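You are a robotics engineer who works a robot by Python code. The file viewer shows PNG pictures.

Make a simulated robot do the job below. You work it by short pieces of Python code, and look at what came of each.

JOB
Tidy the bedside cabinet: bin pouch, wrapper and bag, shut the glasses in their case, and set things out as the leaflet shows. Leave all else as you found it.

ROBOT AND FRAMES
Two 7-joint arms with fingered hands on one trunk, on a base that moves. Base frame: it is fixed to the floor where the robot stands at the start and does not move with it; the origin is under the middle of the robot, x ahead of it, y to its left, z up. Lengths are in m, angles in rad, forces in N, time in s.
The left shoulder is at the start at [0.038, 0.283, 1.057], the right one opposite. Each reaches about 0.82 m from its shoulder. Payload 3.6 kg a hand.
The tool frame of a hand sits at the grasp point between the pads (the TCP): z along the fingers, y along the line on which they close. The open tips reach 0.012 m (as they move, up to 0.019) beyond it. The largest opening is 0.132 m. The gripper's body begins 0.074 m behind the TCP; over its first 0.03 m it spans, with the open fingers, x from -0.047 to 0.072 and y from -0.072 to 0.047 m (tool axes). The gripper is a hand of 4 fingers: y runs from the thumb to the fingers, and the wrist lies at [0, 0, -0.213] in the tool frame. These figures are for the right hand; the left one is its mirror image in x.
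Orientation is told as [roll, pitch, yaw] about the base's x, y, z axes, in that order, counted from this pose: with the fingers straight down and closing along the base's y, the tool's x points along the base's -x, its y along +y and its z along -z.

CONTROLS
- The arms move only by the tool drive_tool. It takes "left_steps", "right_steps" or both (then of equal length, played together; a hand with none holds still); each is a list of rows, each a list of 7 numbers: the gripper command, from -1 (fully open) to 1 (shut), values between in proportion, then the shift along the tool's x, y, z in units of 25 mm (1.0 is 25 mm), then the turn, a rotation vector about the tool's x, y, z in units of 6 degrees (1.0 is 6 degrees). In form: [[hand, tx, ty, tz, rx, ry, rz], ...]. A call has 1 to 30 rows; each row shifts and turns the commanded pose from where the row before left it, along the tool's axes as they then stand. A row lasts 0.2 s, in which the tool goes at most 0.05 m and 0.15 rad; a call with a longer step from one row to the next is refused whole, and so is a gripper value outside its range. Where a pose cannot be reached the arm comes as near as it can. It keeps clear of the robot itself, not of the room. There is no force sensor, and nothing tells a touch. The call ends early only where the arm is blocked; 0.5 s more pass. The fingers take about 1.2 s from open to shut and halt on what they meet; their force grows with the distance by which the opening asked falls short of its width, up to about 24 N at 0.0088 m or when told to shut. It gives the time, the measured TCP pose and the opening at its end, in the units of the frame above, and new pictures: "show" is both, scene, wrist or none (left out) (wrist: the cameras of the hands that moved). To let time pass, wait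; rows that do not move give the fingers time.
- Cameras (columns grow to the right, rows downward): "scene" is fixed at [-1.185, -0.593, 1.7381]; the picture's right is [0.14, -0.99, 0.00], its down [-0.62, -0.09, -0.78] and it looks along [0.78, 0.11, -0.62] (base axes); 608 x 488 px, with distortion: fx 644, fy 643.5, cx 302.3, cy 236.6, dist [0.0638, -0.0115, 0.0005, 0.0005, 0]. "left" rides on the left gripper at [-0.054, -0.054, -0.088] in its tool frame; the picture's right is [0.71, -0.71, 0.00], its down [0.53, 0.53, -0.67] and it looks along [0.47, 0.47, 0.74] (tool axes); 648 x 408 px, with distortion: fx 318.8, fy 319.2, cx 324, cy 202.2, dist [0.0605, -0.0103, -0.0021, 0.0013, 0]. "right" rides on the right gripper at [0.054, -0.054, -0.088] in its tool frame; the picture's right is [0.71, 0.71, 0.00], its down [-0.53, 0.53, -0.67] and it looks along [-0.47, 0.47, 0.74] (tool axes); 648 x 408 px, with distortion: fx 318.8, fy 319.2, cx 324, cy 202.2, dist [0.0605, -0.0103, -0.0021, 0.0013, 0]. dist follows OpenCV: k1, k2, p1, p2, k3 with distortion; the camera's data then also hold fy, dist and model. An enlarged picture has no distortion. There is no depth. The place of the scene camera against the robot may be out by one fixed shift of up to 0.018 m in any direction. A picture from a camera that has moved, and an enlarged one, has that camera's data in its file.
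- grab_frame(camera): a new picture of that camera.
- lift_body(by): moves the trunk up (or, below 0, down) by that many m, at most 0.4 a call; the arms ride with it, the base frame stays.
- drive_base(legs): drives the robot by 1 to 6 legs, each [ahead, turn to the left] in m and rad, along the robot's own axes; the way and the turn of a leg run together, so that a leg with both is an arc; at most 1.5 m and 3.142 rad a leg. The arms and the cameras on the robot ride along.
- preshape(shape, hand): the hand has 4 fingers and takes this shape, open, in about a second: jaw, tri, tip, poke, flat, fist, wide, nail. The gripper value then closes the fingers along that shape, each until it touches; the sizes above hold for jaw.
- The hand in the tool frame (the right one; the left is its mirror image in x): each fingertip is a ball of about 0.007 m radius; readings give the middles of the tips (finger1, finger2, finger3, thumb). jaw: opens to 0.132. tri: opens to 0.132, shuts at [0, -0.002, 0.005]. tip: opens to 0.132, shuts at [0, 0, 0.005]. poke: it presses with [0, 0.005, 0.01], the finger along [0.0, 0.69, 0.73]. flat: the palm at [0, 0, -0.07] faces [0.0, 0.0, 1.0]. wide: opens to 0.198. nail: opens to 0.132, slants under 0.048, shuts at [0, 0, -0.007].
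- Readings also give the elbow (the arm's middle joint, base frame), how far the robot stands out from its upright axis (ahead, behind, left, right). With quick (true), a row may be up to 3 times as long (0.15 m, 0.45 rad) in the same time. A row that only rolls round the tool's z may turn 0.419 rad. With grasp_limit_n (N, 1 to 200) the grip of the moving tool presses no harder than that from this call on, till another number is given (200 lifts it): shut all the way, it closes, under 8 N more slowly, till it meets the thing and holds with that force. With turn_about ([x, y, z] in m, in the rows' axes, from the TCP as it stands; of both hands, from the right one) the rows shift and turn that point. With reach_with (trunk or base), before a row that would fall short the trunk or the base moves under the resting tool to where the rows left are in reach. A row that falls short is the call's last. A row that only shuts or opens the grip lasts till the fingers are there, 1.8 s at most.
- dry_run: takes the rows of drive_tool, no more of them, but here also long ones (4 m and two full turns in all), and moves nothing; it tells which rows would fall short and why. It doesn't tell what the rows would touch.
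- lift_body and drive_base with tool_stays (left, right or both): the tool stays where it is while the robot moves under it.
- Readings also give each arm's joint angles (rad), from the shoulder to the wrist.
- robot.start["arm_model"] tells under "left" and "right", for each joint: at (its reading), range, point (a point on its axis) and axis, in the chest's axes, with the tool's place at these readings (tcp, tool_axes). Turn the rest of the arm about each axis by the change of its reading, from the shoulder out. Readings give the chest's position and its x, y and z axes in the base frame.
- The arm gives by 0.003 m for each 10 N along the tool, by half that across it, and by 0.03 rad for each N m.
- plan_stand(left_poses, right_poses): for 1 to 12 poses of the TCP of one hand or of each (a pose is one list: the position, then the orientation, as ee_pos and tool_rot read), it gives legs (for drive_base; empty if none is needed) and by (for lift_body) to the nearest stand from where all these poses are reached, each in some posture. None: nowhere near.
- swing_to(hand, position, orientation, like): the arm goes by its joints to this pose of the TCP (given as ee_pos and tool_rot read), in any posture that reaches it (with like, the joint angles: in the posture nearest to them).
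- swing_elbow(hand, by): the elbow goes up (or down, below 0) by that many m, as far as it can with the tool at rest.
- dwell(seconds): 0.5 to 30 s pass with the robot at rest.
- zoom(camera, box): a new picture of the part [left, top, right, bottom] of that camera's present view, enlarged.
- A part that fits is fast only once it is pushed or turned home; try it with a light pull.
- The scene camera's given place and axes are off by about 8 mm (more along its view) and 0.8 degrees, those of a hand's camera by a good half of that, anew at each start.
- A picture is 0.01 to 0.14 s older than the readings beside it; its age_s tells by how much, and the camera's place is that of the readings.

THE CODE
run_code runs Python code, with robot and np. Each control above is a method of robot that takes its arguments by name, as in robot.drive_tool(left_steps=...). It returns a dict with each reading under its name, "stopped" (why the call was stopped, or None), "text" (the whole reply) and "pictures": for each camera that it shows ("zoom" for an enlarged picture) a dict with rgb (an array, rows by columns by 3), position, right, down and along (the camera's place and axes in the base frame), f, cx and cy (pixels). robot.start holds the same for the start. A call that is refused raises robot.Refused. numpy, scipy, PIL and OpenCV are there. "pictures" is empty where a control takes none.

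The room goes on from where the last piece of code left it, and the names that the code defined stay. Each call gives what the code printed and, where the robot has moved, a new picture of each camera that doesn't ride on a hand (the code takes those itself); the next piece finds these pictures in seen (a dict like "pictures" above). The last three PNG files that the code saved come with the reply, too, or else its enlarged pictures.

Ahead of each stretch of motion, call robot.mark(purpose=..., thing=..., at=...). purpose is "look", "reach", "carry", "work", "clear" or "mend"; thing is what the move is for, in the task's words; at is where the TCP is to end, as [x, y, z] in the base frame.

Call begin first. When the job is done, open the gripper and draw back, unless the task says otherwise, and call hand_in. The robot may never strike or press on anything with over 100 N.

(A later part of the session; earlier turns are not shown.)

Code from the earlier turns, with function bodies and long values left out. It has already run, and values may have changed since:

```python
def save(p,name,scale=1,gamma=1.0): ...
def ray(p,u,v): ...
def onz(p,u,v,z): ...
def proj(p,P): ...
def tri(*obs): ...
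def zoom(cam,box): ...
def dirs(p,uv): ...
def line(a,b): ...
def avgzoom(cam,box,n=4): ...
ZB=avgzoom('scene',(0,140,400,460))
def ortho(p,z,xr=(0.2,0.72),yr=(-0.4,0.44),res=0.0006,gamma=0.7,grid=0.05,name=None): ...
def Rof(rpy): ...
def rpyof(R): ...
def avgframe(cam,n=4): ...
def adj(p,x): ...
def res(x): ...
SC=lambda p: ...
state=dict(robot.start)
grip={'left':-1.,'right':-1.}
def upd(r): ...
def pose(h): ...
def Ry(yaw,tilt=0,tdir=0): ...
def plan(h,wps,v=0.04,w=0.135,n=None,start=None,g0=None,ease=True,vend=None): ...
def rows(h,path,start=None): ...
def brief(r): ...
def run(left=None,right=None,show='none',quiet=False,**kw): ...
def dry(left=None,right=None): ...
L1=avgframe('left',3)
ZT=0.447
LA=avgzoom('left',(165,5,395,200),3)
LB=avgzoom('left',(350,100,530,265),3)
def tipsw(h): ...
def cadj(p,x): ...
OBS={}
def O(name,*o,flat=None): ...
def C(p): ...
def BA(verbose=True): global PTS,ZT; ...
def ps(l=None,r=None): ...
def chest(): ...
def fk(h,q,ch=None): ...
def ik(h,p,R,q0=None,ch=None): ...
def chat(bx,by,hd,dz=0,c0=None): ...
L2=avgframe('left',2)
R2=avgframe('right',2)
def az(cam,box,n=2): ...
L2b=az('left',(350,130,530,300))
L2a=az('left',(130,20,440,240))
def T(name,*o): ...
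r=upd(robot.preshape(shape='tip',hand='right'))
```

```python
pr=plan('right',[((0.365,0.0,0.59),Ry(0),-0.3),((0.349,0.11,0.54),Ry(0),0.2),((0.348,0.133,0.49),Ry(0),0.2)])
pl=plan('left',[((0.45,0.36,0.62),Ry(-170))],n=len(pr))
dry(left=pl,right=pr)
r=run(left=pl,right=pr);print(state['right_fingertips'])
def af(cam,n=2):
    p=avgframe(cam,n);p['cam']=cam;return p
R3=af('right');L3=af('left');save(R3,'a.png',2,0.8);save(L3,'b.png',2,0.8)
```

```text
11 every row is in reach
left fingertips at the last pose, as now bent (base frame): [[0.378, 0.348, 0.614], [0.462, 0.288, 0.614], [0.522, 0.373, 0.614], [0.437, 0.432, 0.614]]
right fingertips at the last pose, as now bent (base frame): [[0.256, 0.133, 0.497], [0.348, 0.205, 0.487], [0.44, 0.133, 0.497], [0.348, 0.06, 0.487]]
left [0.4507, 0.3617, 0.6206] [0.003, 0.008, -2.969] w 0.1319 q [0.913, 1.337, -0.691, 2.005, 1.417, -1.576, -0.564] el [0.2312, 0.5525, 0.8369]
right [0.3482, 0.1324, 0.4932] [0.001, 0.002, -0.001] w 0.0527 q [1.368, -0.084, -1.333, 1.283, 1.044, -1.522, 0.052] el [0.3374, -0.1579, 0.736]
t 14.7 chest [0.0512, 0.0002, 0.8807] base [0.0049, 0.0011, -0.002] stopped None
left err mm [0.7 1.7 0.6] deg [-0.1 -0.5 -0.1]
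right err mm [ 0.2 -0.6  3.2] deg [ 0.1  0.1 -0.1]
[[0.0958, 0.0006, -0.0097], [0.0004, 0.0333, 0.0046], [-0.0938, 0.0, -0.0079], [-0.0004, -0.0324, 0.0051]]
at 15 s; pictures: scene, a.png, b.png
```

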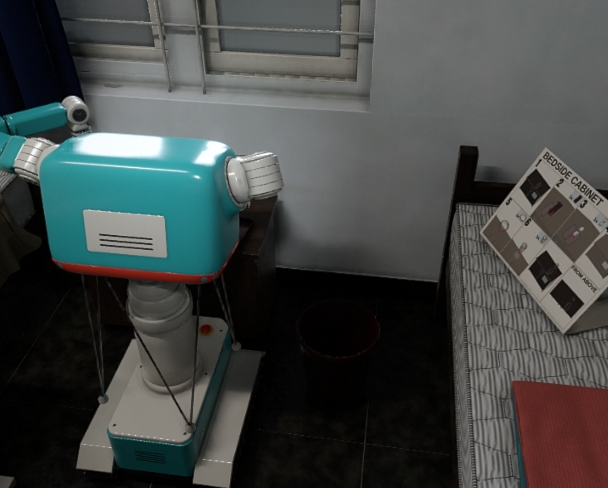

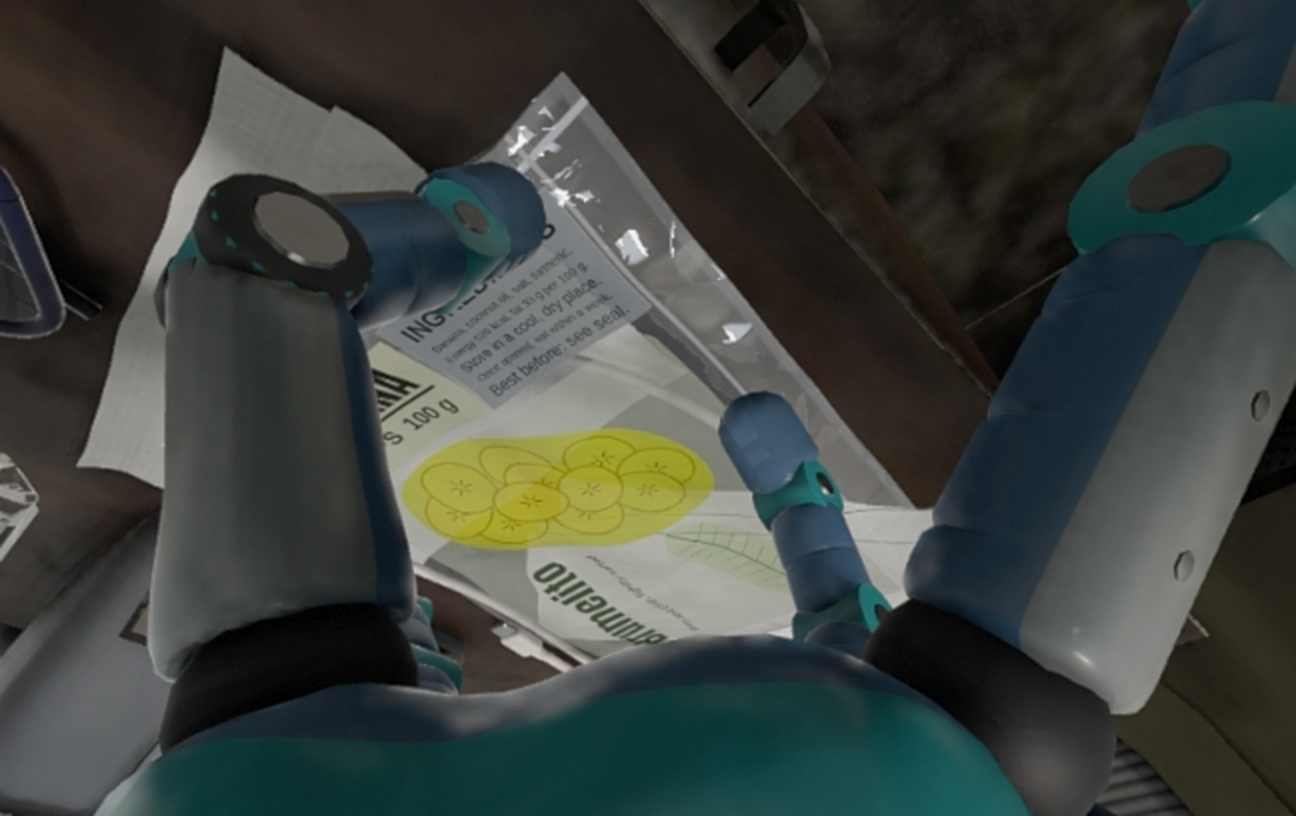

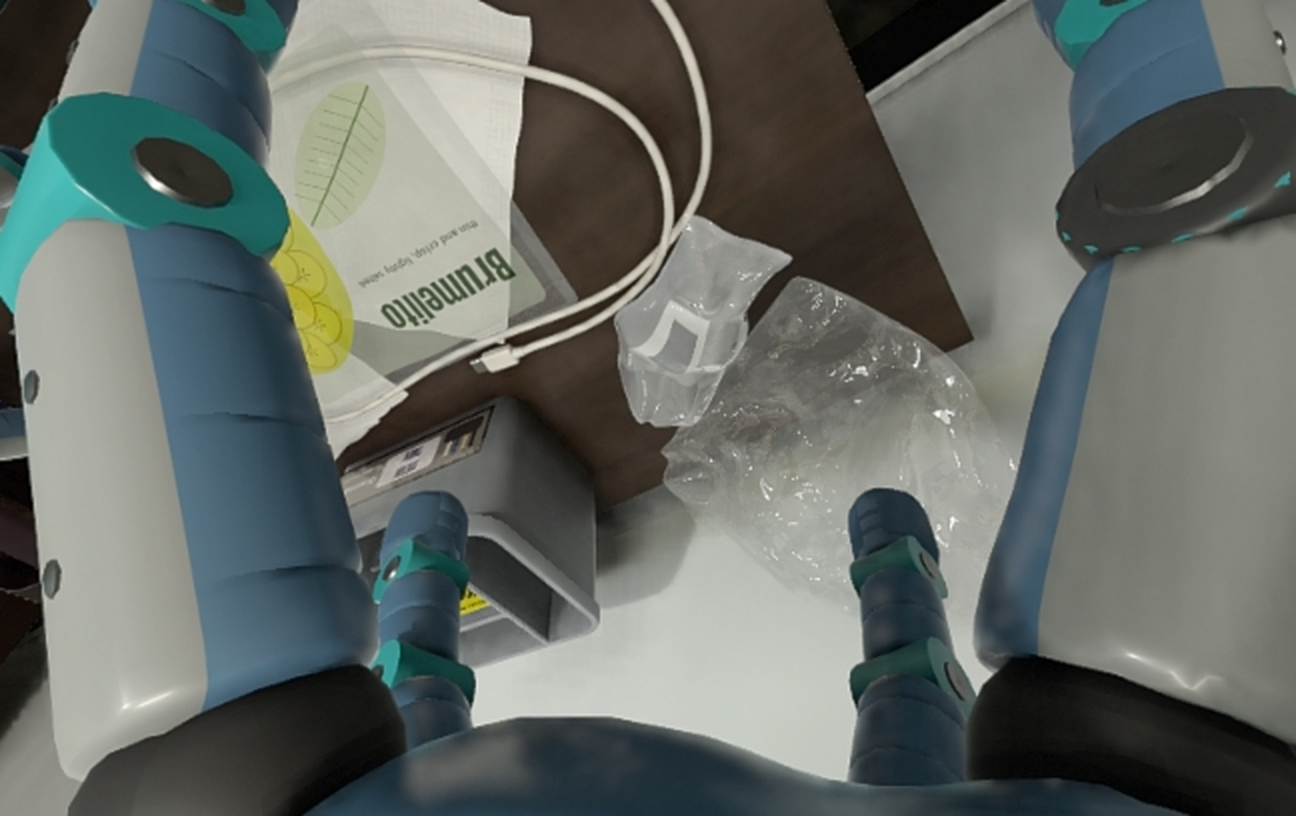

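```python
R3a=az('right',(170,10,470,290));L3a=az('left',(130,0,420,230));L3b=az('left',(290,90,530,310))
save(R3a,'a.png',2.4,0.8);save(L3a,'b.png',2.4,0.8);save(L2a,'c.png',2.4,0.8)
print(R3a['position'],R3['position'])
```

```text
[0.294  0.0767 0.5821] [0.294  0.0767 0.5821]
at 15 s; pictures: a.png, b.png, c.png
```

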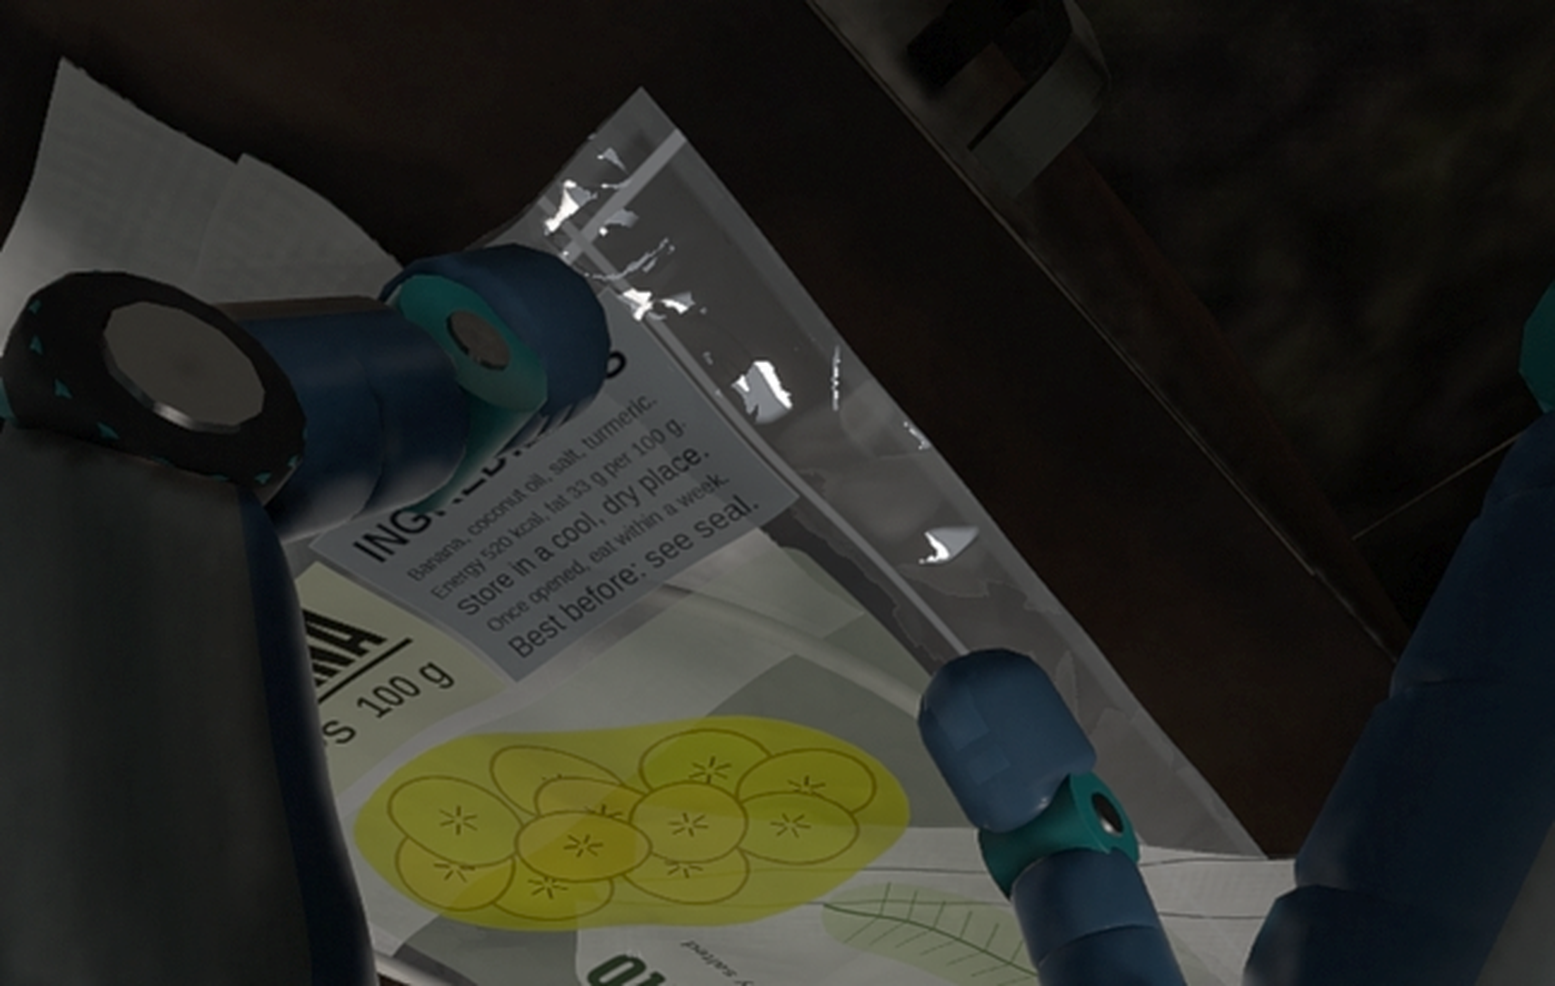

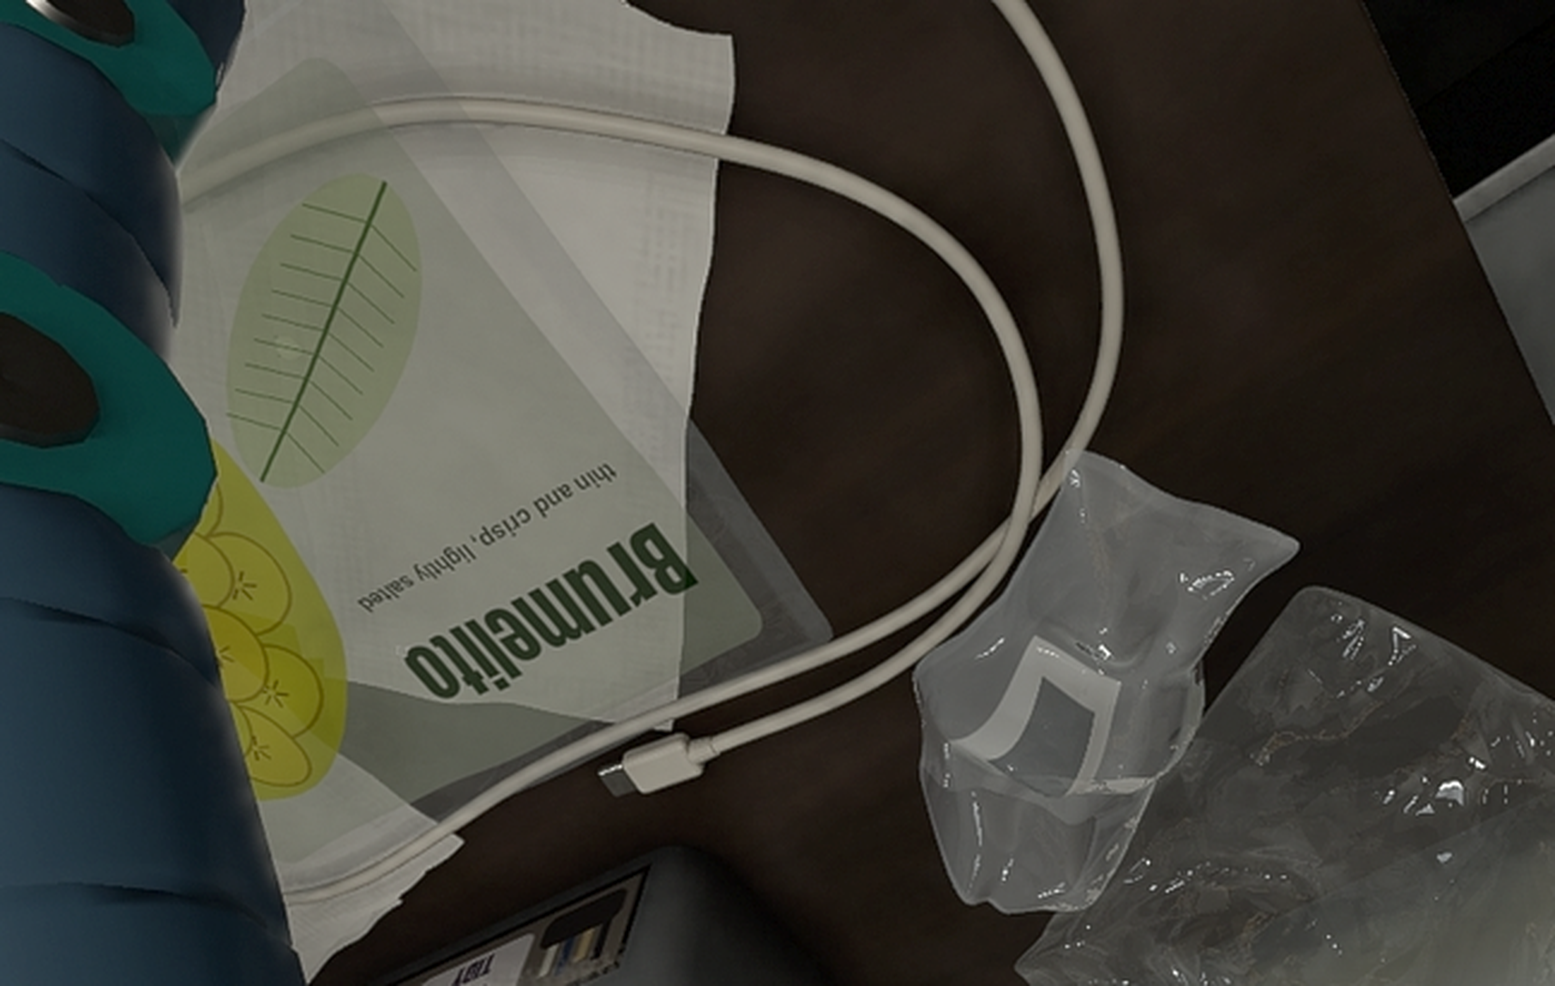

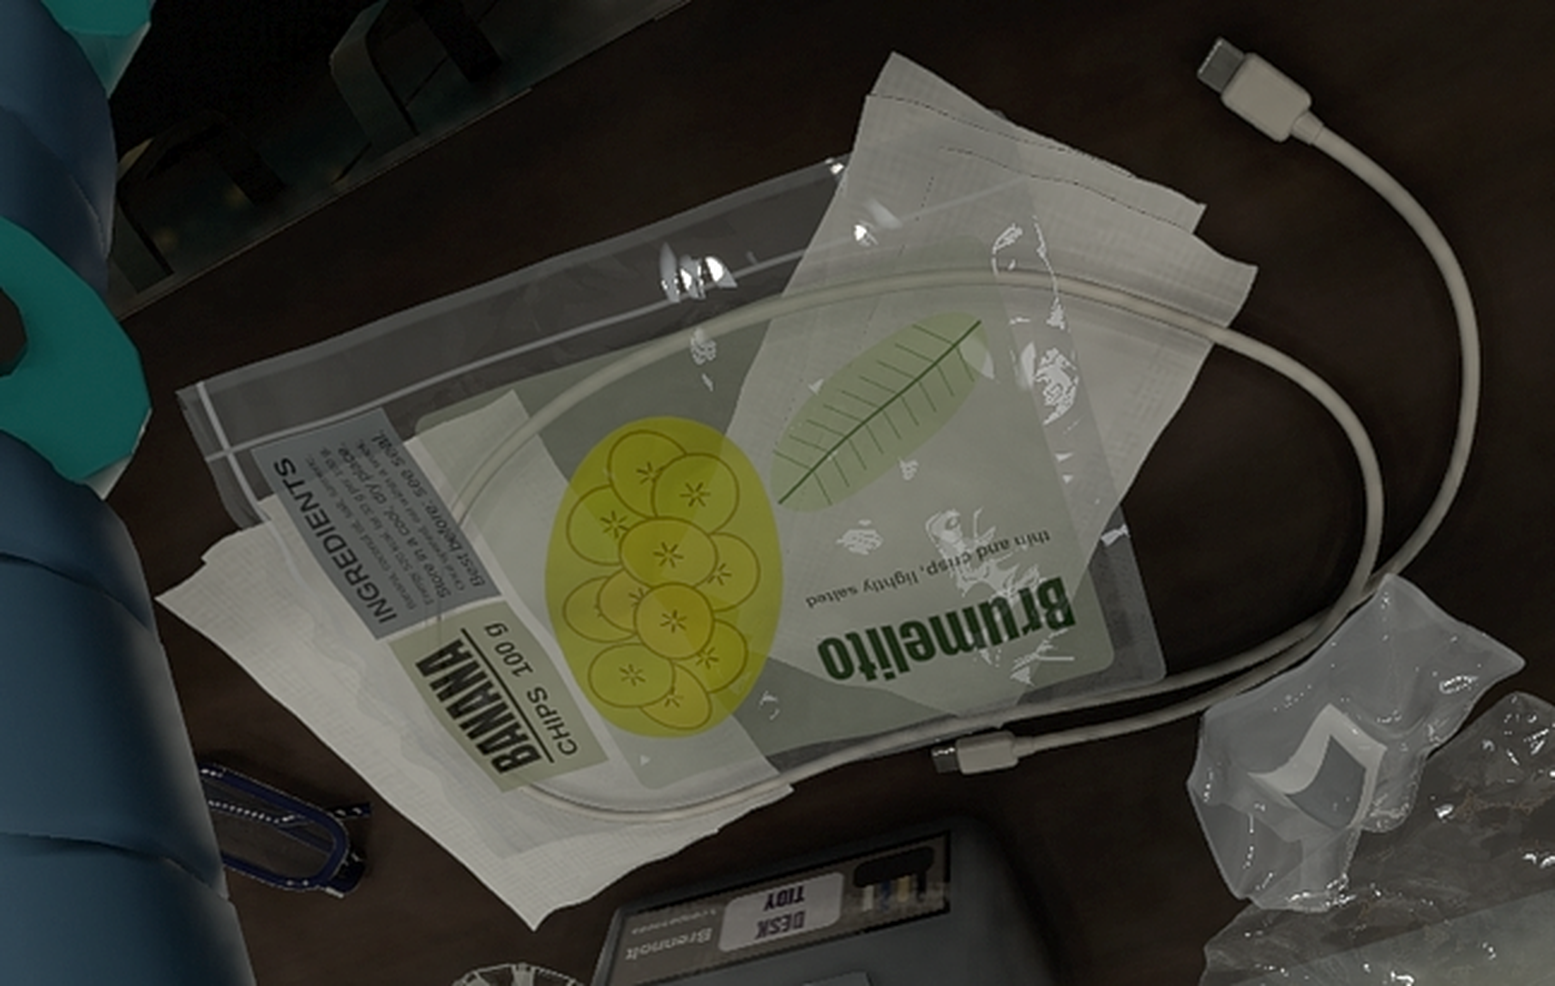

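```python
s=2.4
O('star1',(R3a,s,789,825),(L2a,s,696,494));O('star2',(R3a,s,806,787),(L2a,s,650,475))
O('leafA',(L3a,s,385,183),(L2a,s,980,320));O('leafB',(L3a,s,263,480),(L2a,s,780,503),(R3a,s,824,905))
O('napkin',(L2a,s,893,52));O('napkinR',(L2a,s,533,931),(R3,2,77,466));O('napkinR2',(L2a,s,156,598),(R3a,s,63,58))
O('plug',(L2a,s,1208,56))
O('pc',(R3a,s,641,87),(L2a,s,176,392),(LA,s,248,381),flat=0.002)
O('lab1',(R3a,s,798,494),(L2a,s,382,408),(LA,s,448,394))
O('lab2',(R3a,s,515,680),(L2a,s,499,594),(LA,s,557,592))
O('star3',(R3a,s,459,821),(L2a,s,631,674),(LA,s,686,679),(L3a,s,257,750))
O('star4',(R3a,s,583,846),(L2a,s,674,621),(LA,s,730,621))
O('wA',(LB,s,764,228),(L2b,s,851,226),(L3a,s,1300,546));O('wlab',(LB,s,537,271),(L2b,s,599,279),(L3a,s,1037,635))
O('BL',(L2b,s,1141,438),(L3,2,973,341))
O('tfoot',(R2,2,711,507));O('FL',(R3,2,1209,633))
BA()
```

```text
{'left': array([-0.0017,  0.0028,  0.0099, -0.0031,  0.0022, -0.0011]), 'right': array([ 0.0008,  0.0022,  0.0027, -0.0085, -0.0021,  0.0008]), 'scene': array([-0.0032, -0.0015, -0.0003,  0.0003, -0.0165, -0.0007])} ZT 0.44403512149003915 +- 0.003117886191543891 cost 60.577002246991256
star1 [0.4076 0.1917 0.448 ] [-0.2 -0.5  0.9 -0.6  1.4 -0.1 -1.7  1.3]
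star2 [0.3973 0.185  0.4495] [-0.2 -0.3  0.9 -0.3  1.  -0.2 -1.9  1. ]
leafA [0.3945 0.2748 0.452 ] [ 0.2  0.2  0.7 -1.4  0.4  0.2 -1.9  0.8]
leafB [0.4168 0.2105 0.4507] [-0.   0.   0.3 -0.5  0.6  0.7 -1.8  0.9  1.6 -0.4]
napkin [0.3386 0.2808 0.4453] [-0.3  0.2  0.8 -1.  -1.9  1.1 -0.4]
plug [0.3657 0.3388 0.4474] [-0.2  0.1  1.  -1.4 -1.8  0.9 -0.2]
napkinR [0.52   0.0619 0.4477] [-0.7  0.2  0.9 -1.  -1.1  0.4  0.2 -0.2  1. ]
napkinR2 [0.3742 0.0482 0.4474] [-0.3 -0.5  1.7 -0.5 -0.8  1.   0.3 -0.1  0.8]
tfoot [0.556  0.0309 0.448 ] [ 0.2  0.3 -0.2 -0.5 -0.6  0.1]
B [0.456  0.0958 0.4562] [-0.4  0.6 -0.3 -0.7]
hinge [0.4718 0.0289 0.4627] [-0.2  0.2 -0.2 -0.3]
temple [0.4567 0.0479 0.4499] [ 0. -0.  0.  0.]
pcorner [0.4862 0.0767 0.454 ] [ 0.2 -0.3  0.2  0.3]
BR [ 0.6451 -0.1989  0.444 ] [-0.2 -0.  -0.3  0.5 -0.1]
FL [0.313  0.4183 0.4439] [-1.7  0.4 -0.1 -0.4 -0.2  0.1  0.3  0.  -0.2]
FR [ 0.3154 -0.2007  0.444 ] [0.1 0.  0. ]
BL [0.643  0.4208 0.4441] [ 0.4 -1.2 -2.1  0.5 -0.1 -0.1  0.2]
pc [0.3334 0.094  0.4453] [ 0.4 -0.1 -1.1  1.4  1.2 -0.2 -0.4]
lab1 [0.3553 0.1402 0.4524] [ 0.3 -0.3 -0.8  1.1  2.  -0.3]
lab2 [0.4094 0.133  0.4529] [ 0.2 -0.3 -1.   1.5  1.6 -0.4]
star3 [0.4501 0.148  0.4474] [-0.4 -0.3  0.8  1.9  2.9  0.3 -6.8 -3.9]
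star4 [0.4376 0.1675 0.4491] [ 0.4 -0.3 -1.   1.4  1.3 -0.2]
wA [0.5461 0.3694 0.4495] [ 1.1 -1.3 -1.4  0.9  0.1  0. ]
wlab [0.5263 0.318  0.462 ] [ 0.9 -1.2 -1.1  0.5  0.1  0.2]
[-0.054  -0.0098  0.0025]  [ 0.6 -0.1  2.9 -1.  -0.8  0.1 -0.2  1.1]
[-0.0565 -0.0104 -0.0083]  [ 0.6 -0.4  1.2 -1.  -0.6  0.4 -0.3  1.2]
[ 0.0149 -0.058  -0.0416]  [-0.2  1.1 -1.  -0.4  0.1 -0.2 -0.5 -0.2]
at 15 s; pictures: none, as the robot has not moved
```

```python
OBS['star3']['o'].pop()
pr=plan('right',[((0.349,0.138,0.4555),Ry(0),0.2)],v=0.012)
dry(right=pr)
r=run(right=pr);print(state['right_fingertips'])
R4=af('right');save(R4,'a.png',2,0.8)
```

```text
5 right hand would fall short: row 4, 5 (row 4: the arm would meet the robot's body; short by 0.006 m and 0.0 rad; the last pose is in reach with the trunk moved by -0.05 m; with reach_with the robot looks for a place from which the rows are in reach)
right fingertips at the last pose, as now bent (base frame): [[0.253, 0.139, 0.464], [0.349, 0.172, 0.449], [0.443, 0.139, 0.463], [0.349, 0.106, 0.449]]
left [0.4507, 0.3617, 0.6206] [0.003, 0.008, -2.969] w 0.1319 q [0.913, 1.337, -0.691, 2.005, 1.417, -1.576, -0.564] el [0.2312, 0.5525, 0.8369]
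right [0.3484, 0.1377, 0.4677] [0.001, 0.002, -0.001] w 0.0527 q [1.34, -0.119, -1.361, 1.197, 1.021, -1.471, 0.017] el [0.3296, -0.1499, 0.7292]
t 15.7 chest [0.0512, 0.0002, 0.8807] base [0.0049, 0.0011, -0.002] stopped None
right err mm [-0.6 -0.3 12.2] deg [ 0.1  0.1 -0.1]
[[0.0958, 0.0006, -0.0097], [0.0004, 0.0333, 0.0046], [-0.0938, 0.0, -0.0079], [-0.0004, -0.0324, 0.0051]]
at 16 s; pictures: scene, a.png
```

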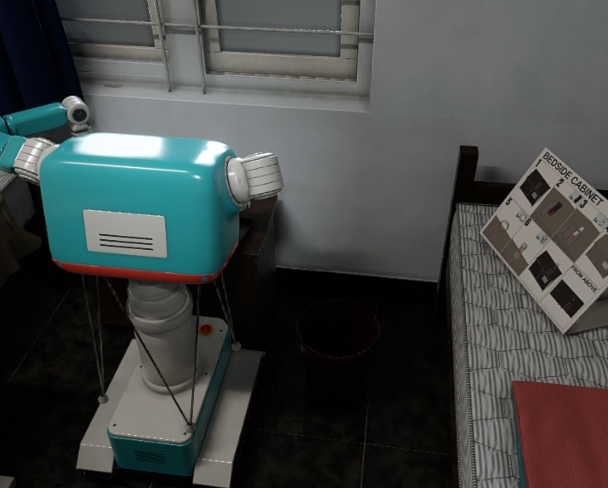

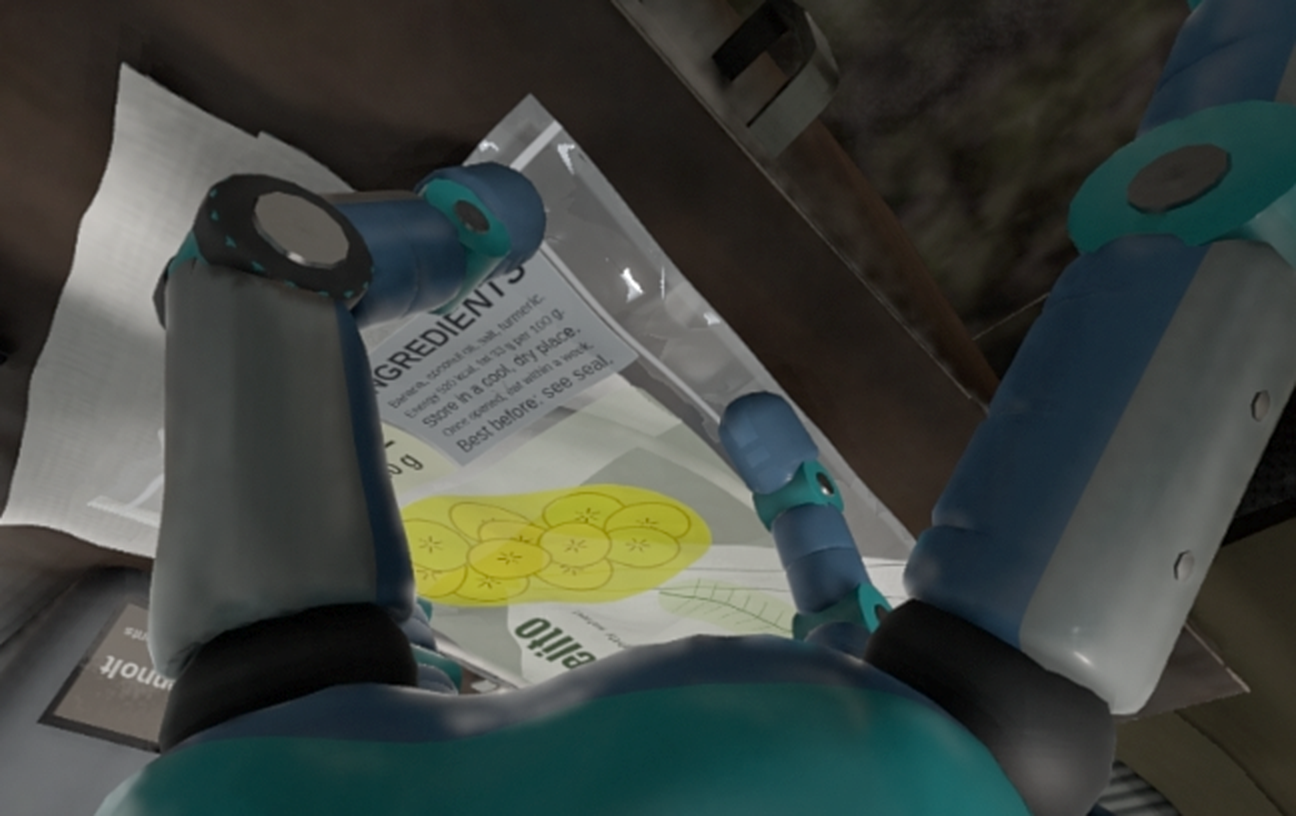

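```python
def go(left=None,right=None,**kw):
    ps_={h:p for h,p in(('left',left),('right',right)) if p}
    N=max(len(p) for p in ps_.values())
    rs={h:rows(h,list(p)+[p[-1]]*(N-len(p))) for h,p in ps_.items()}
    d=robot.dry_run(**{h+'_steps':x[:30] for h,x in rs.items()})['text']
    if 'every row is in reach' not in d or 'fall short' in d: print('NOT RUN',N,d);return None
    return run(left=left,right=right,**kw)
r=upd(robot.lift_body(by=-0.07,tool_stays='both'));brief(r);print(state['chest axes'])
pr=plan('right',[((0.349,0.138,0.4555),Ry(0),0.2)],v=0.006)
r=go(right=pr);print(state['right_fingertips'])
R4=af('right');save(R4,'a.png',2,0.8)
```

```text
left [0.4508, 0.3605, 0.6218] [0.003, 0.01, -2.969] w 0.1319 q [1.042, 1.471, -0.538, 2.101, 1.593, -1.682, -0.515] el [0.2457, 0.5602, 0.8021]
right [0.3487, 0.1382, 0.4693] [0.002, -0.007, 0.0] w 0.0527 q [1.508, -0.051, -1.262, 1.424, 1.063, -1.648, 0.152] el [0.3656, -0.1516, 0.6761]
t 17.5 chest [0.0709, 0.0006, 0.8116] base [0.0049, 0.0011, -0.002] stopped None
[[0.9425, 0.0, -0.3343], [0.0, 1.0, 0.0], [0.3343, 0.0, 0.9425]]
left [0.45, 0.3601, 0.6199] [0.001, 0.008, -2.969] w 0.1319 q [1.038, 1.468, -0.541, 2.1, 1.59, -1.681, -0.517] el [0.2453, 0.5599, 0.8015]
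right [0.3502, 0.1381, 0.4622] [0.0, 0.0, 0.001] w 0.055 q [1.496, -0.058, -1.267, 1.4, 1.061, -1.634, 0.134] el [0.3619, -0.1529, 0.6753]
t 18.6 chest [0.0704, 0.0004, 0.8118] base [0.0049, 0.0011, -0.002] stopped None
right err mm [1.2 0.1 6.7] deg [ 0.  -0.   0.1]
[[0.0958, 0.0006, -0.0097], [-0.0001, 0.0324, 0.0042], [-0.0938, 0.0, -0.0079], [-0.0002, -0.0341, 0.0047]]
at 19 s; pictures: scene, a.png
```

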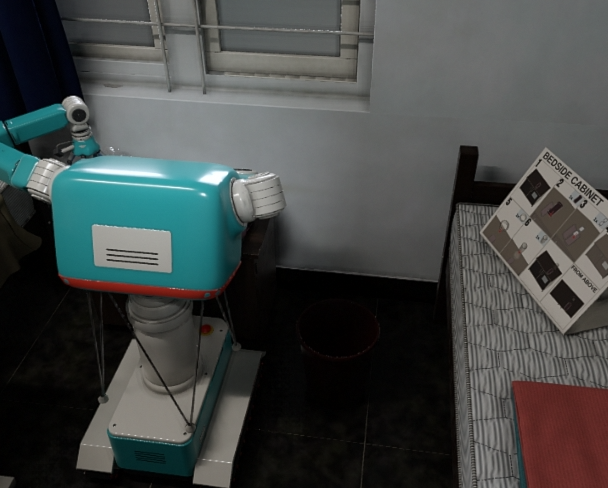

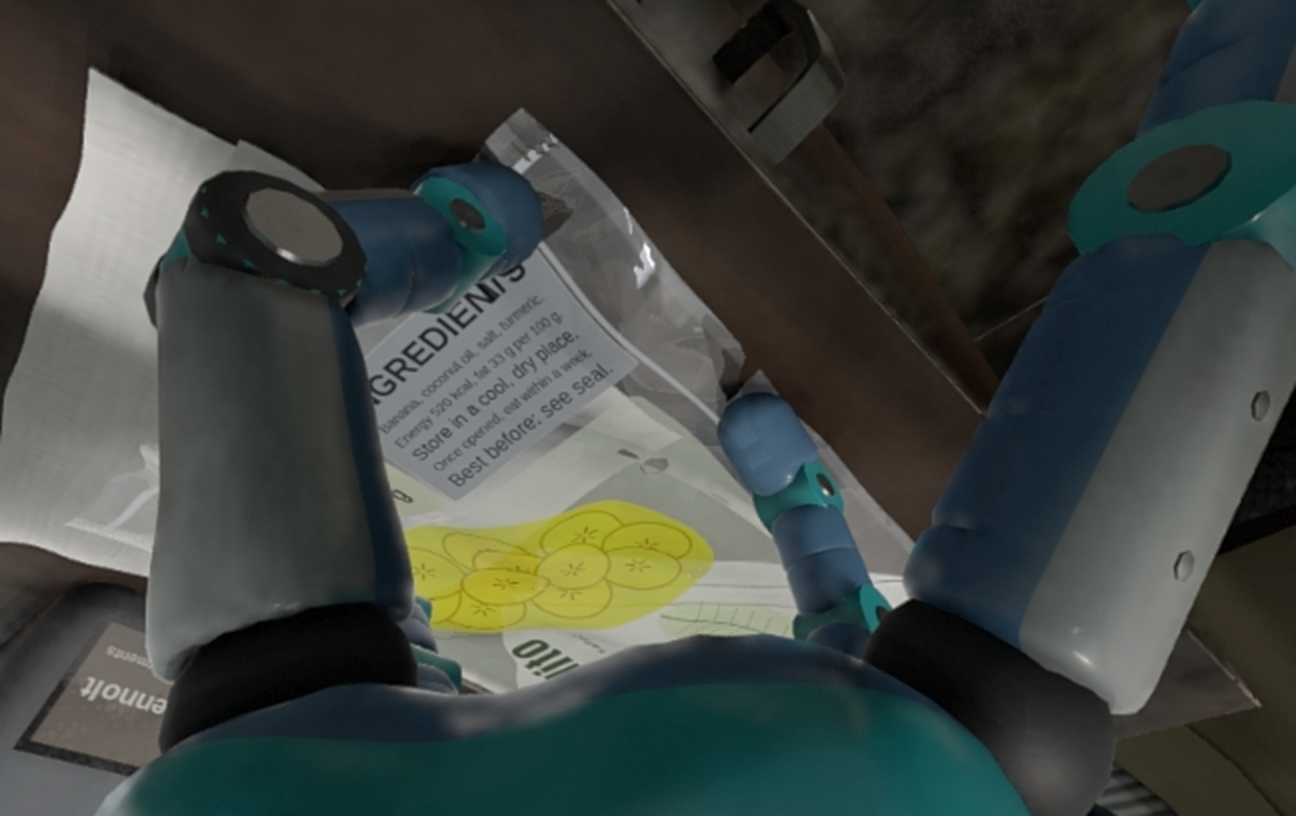

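```python
def hold(h,gs,d=(0,0,0),**kw):
    p,R=pose(h);n=len(gs);dd=R.T@np.array(d,float)/0.025/n
    r=upd(robot.drive_tool(**{h+'_steps':[[float(g),*map(float,dd),0,0,0] for g in gs]},**kw));grip[h]=gs[-1];brief(r);print(state[h+'_fingertips']);return r
robot.mark(purpose='reach',thing='pouch',at=[0.35,0.138,0.461])
r=hold('right',[0.35,0.5,0.65,0.8,0.95,1,1])
R5=af('right');save(R5,'a.png',2,0.8)
```

```text
left [0.4499, 0.3598, 0.6205] [0.003, 0.008, -2.969] w 0.1319 q [1.04, 1.47, -0.539, 2.1, 1.592, -1.682, -0.515] el [0.2453, 0.5599, 0.8015]
right [0.3486, 0.136, 0.4592] [0.0, 0.0, 0.001] w 0.0124 q [1.492, -0.056, -1.272, 1.4, 1.058, -1.628, 0.134] el [0.3616, -0.1538, 0.6731]
t 21.8 chest [0.0707, 0.0005, 0.8116] base [0.0049, 0.0011, -0.002] stopped None
[[0.0772, -0.0006, 0.0042], [0.0001, 0.0047, -0.0002], [-0.0853, -0.0001, 0.0006], [-0.0007, -0.0069, 0.0018]]
at 22 s; pictures: scene, a.png
```

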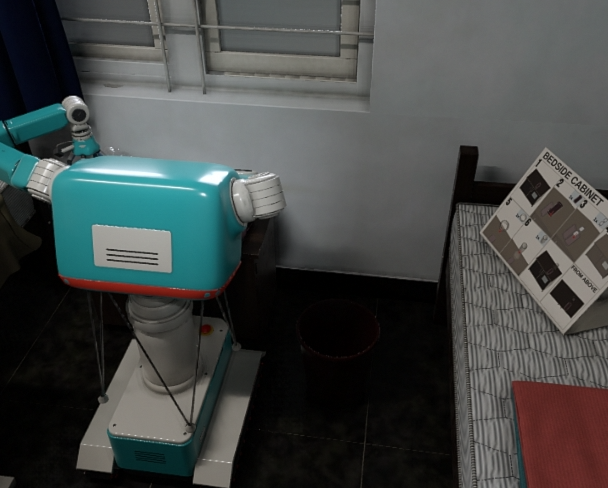

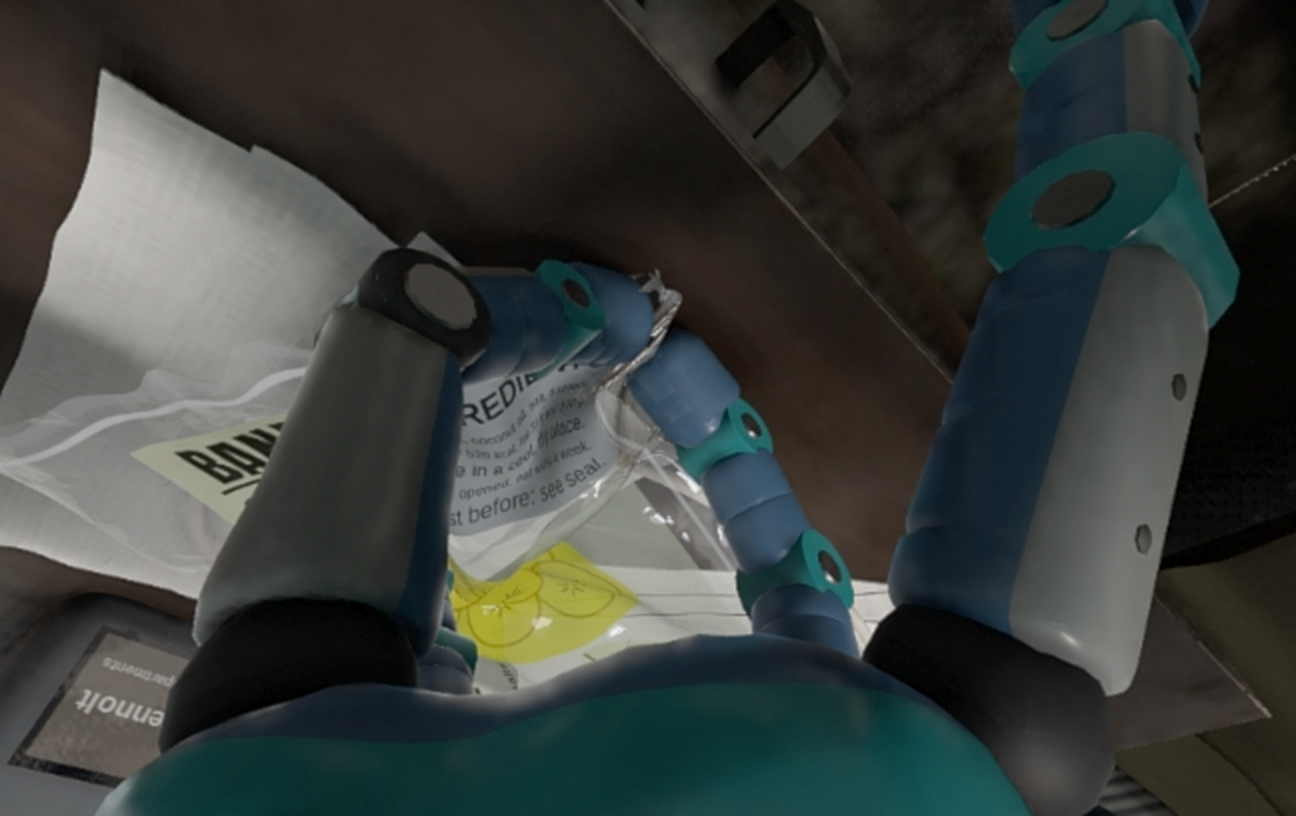

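```python
robot.mark(purpose='carry',thing='pouch',at=[0.37,0.12,0.60])
pr=plan('right',[((0.351,0.136,0.50),Ry(0)),((0.37,0.12,0.60),Ry(0))],v=0.018)
r=go(right=pr);print(state['right_fingertips'])
R6=af('right');save(R6,'a.png',2,0.8);L6=af('left');save(L6,'b.png',2,0.8)
```

```text
left [0.4501, 0.3599, 0.6202] [0.003, 0.008, -2.969] w 0.1319 q [1.04, 1.47, -0.541, 2.1, 1.592, -1.681, -0.515] el [0.2453, 0.5599, 0.8015]
right [0.3701, 0.1207, 0.5946] [-0.001, 0.0, 0.001] w 0.0123 q [1.792, 0.082, -1.145, 1.538, 1.379, -1.737, 0.213] el [0.403, -0.1615, 0.769]
t 24.3 chest [0.0711, 0.0007, 0.8118] base [0.0049, 0.0011, -0.002] stopped None
right err mm [ 0.1  0.7 -5.4] deg [-0.1 -0.   0.1]
[[0.075, 0.0, 0.0038], [-0.0005, 0.005, 0.0006], [-0.0853, -0.0001, 0.0006], [-0.0007, -0.0069, 0.0018]]
at 25 s; pictures: scene, a.png, b.png
```

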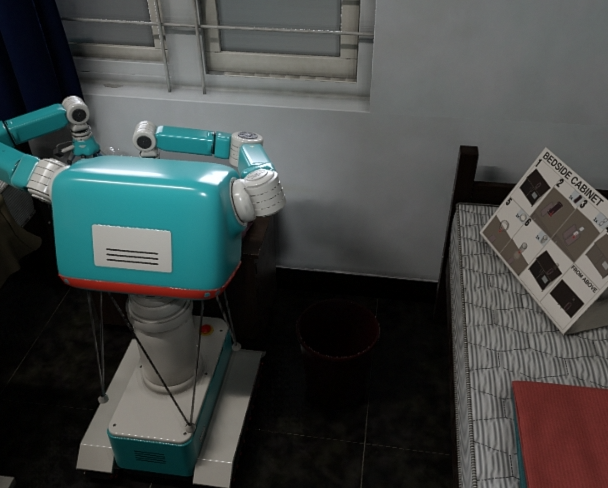

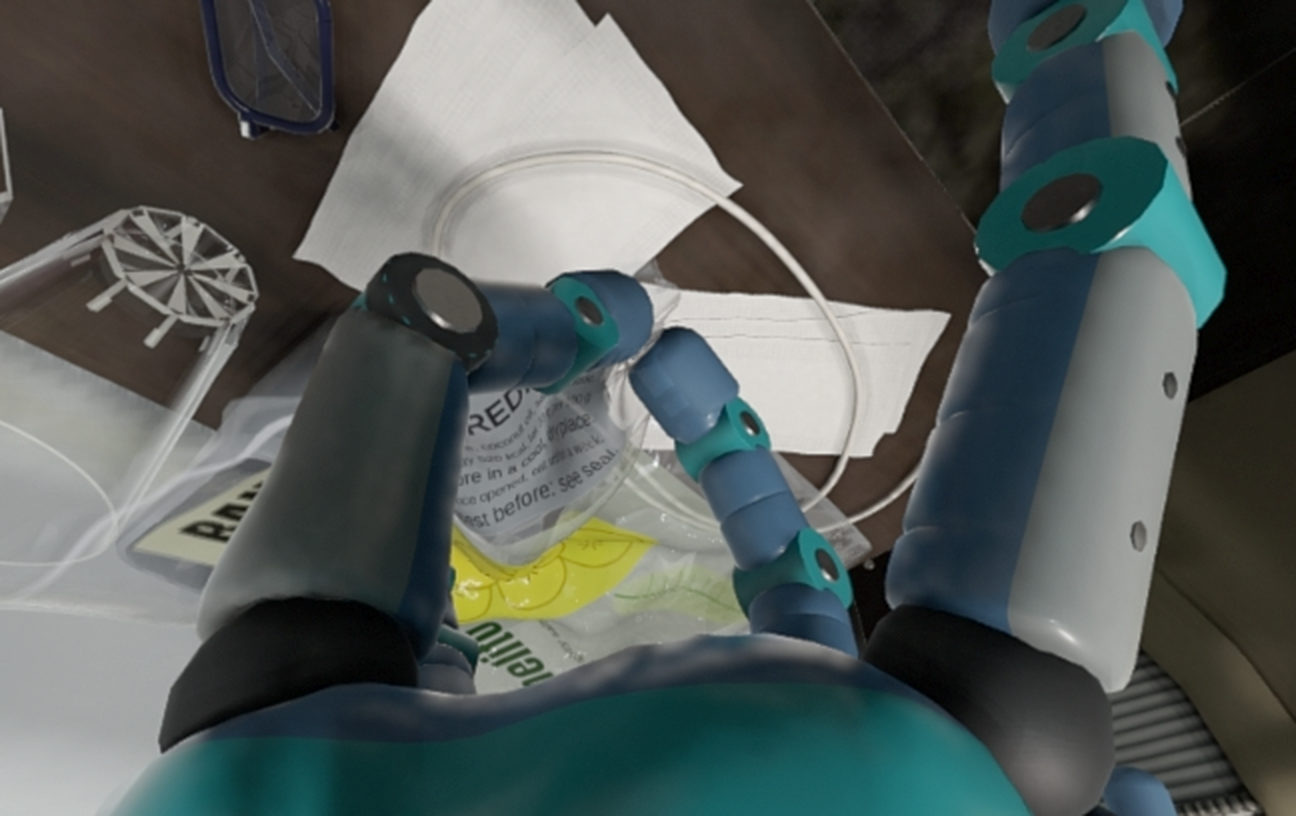

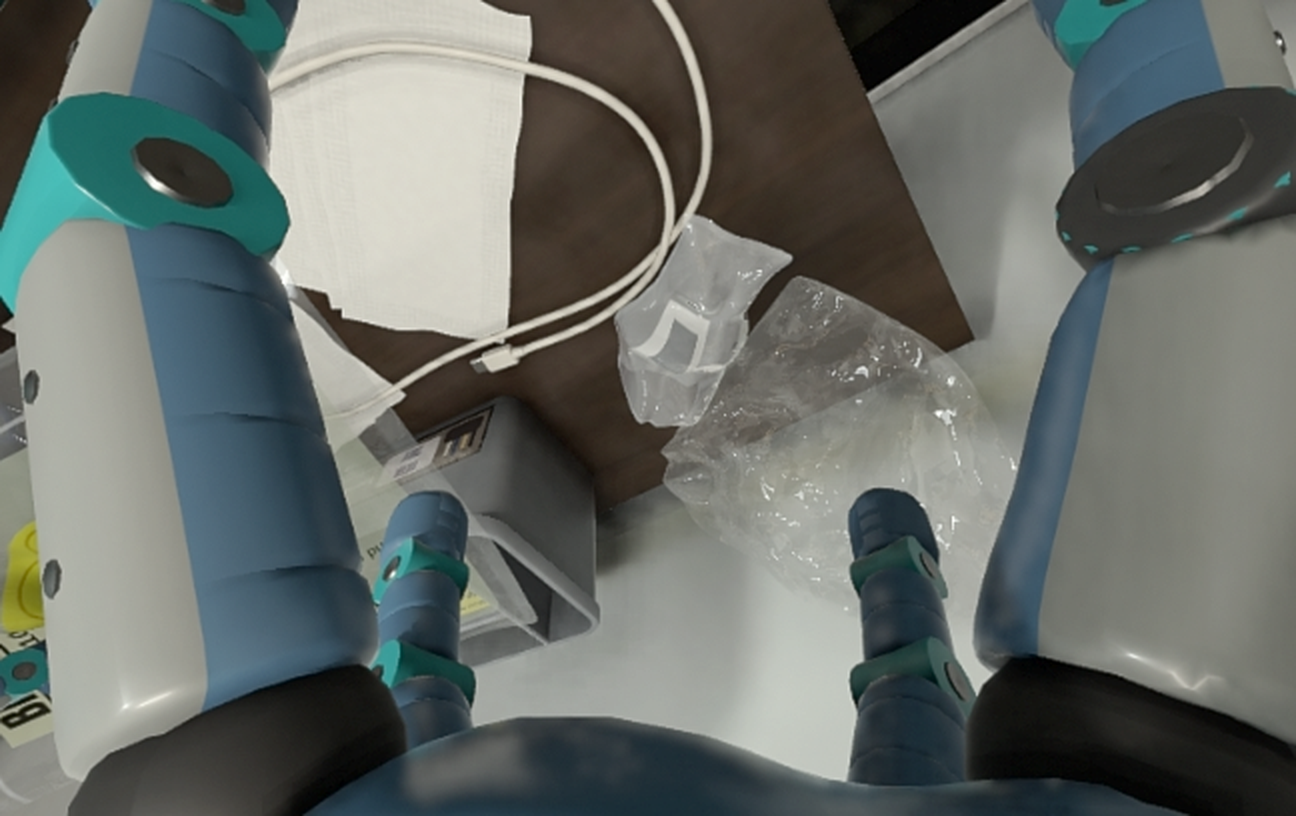

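```python
def atdist(p,u,v,P0,d):
    o,dr=ray(C(p),u,v);b=(o-P0)@dr;c=(o-P0)@(o-P0)-d*d;disc=b*b-c
    return [o+dr*(-b+s*np.sqrt(max(disc,0))) for s in(-1,1)]
P0,Rr=pose('right')
print('BR',atdist(R6,60,275,P0,0.14),'FL',atdist(R6,435,274,P0,0.135),'BL',atdist(L6,267,311,P0,0.2))
S1=az('scene',(270,270,410,420),3);save(S1,'a.png',2,0.45)
for zr in (0.26,0.28,0.3):
    print(zr,[onz(C(ZB),u/2.4,v/2.4,zr).round(3) for u,v in ((1076,690),(1383,695),(1230,581),(1230,808))])
print([onz(C(ZB),u/2.4,v/2.4,0).round(3) for u,v in ((1115,915),(1330,915),(1222,984))])
```

```text
BR [array([0.2916, 0.0693, 0.6985]), array([0.5017, 0.0731, 0.5917])] FL [array([0.3127, 0.0527, 0.6961]), array([0.3951, 0.2482, 0.5581])] BL [array([0.5218, 0.2643, 0.6007]), array([0.5218, 0.2643, 0.6007])]
0.26 [array([ 0.196, -0.338,  0.26 ]), array([ 0.229, -0.597,  0.26 ]), array([ 0.348, -0.453,  0.26 ]), array([ 0.086, -0.483,  0.26 ])]
0.28 [array([ 0.177, -0.341,  0.28 ]), array([ 0.21 , -0.597,  0.28 ]), array([ 0.327, -0.455,  0.28 ]), array([ 0.069, -0.484,  0.28 ])]
0.3 [array([ 0.159, -0.345,  0.3  ]), array([ 0.19 , -0.597,  0.3  ]), array([ 0.307, -0.457,  0.3  ]), array([ 0.051, -0.486,  0.3  ])]
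[array([ 0.168, -0.374, -0.   ]), array([ 0.197, -0.568, -0.   ]), array([ 0.107, -0.48 ,  0.   ])]
at 25 s; pictures: a.png
```

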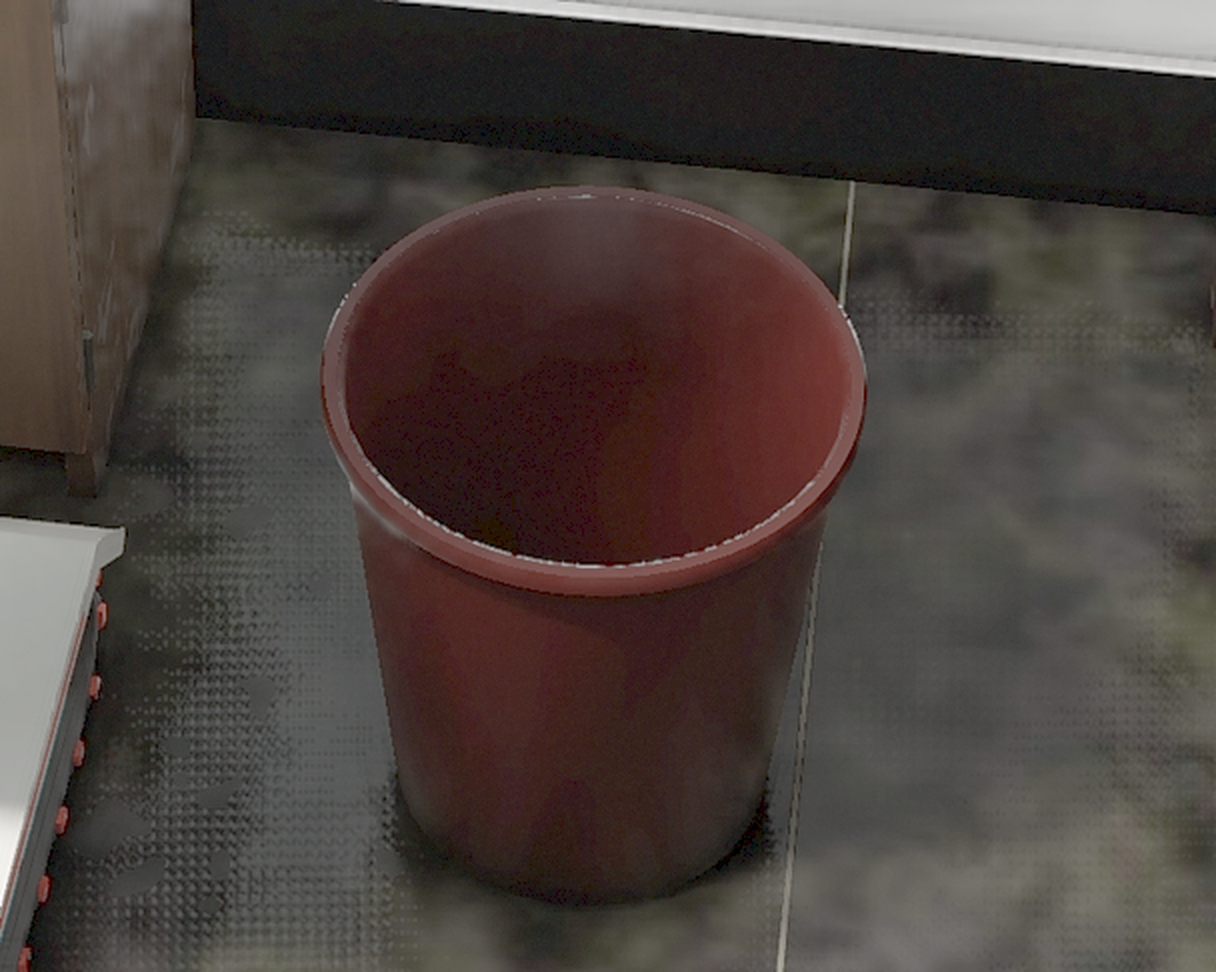

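```python
BIN=np.array([0.20,-0.47,0.275])
PC=np.array([[0.13,-0.047,0],[0.025,0.127,-0.036],[0.152,0.144,0.006],[-0.015,0,0]])
PCt=PC@Ry(0)   # tool frame
def droppose(yaw,tilt,zlow):
    R=Ry(yaw,tilt,yaw-105);c=PCt@R.T
    mid=(c[:,:2].max(0)+c[:,:2].min(0))/2
    p=np.r_[BIN[:2]-mid,zlow-c[:,2].min()];return p,R,c+p
for yaw in (-90,-70,-50,-30,0):
    p,R,c=droppose(yaw,60,0.20)
    q,e,pts=ik('right',p,R);print(yaw,p,q.round(2),round(e,1),'el',pts[3],'wr',pts[5],np.linalg.norm(c[:,:2]-BIN[:2],axis=1))
L6b=az('left',(290,90,530,310),3)
a=ortho(C(L6b),0.452,xr=(0.47,0.70),yr=(0.18,0.45),res=0.00035,gamma=0.7,grid=0.02)
b=ortho(C(L2b),0.452,xr=(0.47,0.70),yr=(0.18,0.45),res=0.00035,gamma=0.7,grid=0.02)
save(np.hstack([a,b]),'a.png');save(L6b,'b.png',2.4,0.8)
```

```text
-90 [ 0.1892 -0.4115  0.3515] [ 0.78  1.24 -1.38  1.54  1.92 -1.48  0.27] 0.0 el [ 0.2228 -0.547   0.693 ] wr [ 0.3673 -0.4592  0.458 ] [0.0897 0.0629 0.0887 0.0735]
-70 [ 0.1498 -0.4083  0.3515] [ 0.86  1.2  -1.56  1.74  1.68 -1.48  0.33] 0.0 el [ 0.2394 -0.5377  0.6899] wr [ 0.3334 -0.3922  0.458 ] [0.0878 0.0754 0.0662 0.0929]
-50 [ 0.138  -0.4174  0.3515] [ 0.94  1.12 -1.7   1.85  1.46 -1.55  0.36] 0.0 el [ 0.2592 -0.5209  0.6788] wr [ 0.3051 -0.3395  0.458 ] [0.0752 0.0826 0.0702 0.0954]
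-30 [ 0.1337 -0.4341  0.3515] [ 1.01  1.04 -1.88  1.95  1.24 -1.63  0.38] 0.0 el [ 0.2771 -0.5023  0.6682] wr [ 0.264  -0.3038  0.458 ] [0.071  0.0818 0.0819 0.0899]
0 [ 0.1415 -0.4808  0.3515] [ 1.1   0.94 -2.22  2.05  0.88 -1.71  0.37] 0.0 el [ 0.2987 -0.4785  0.6602] wr [ 0.1892 -0.3027  0.458 ] [0.0897 0.0629 0.0887 0.0735]
at 25 s; pictures: a.png, b.png
```

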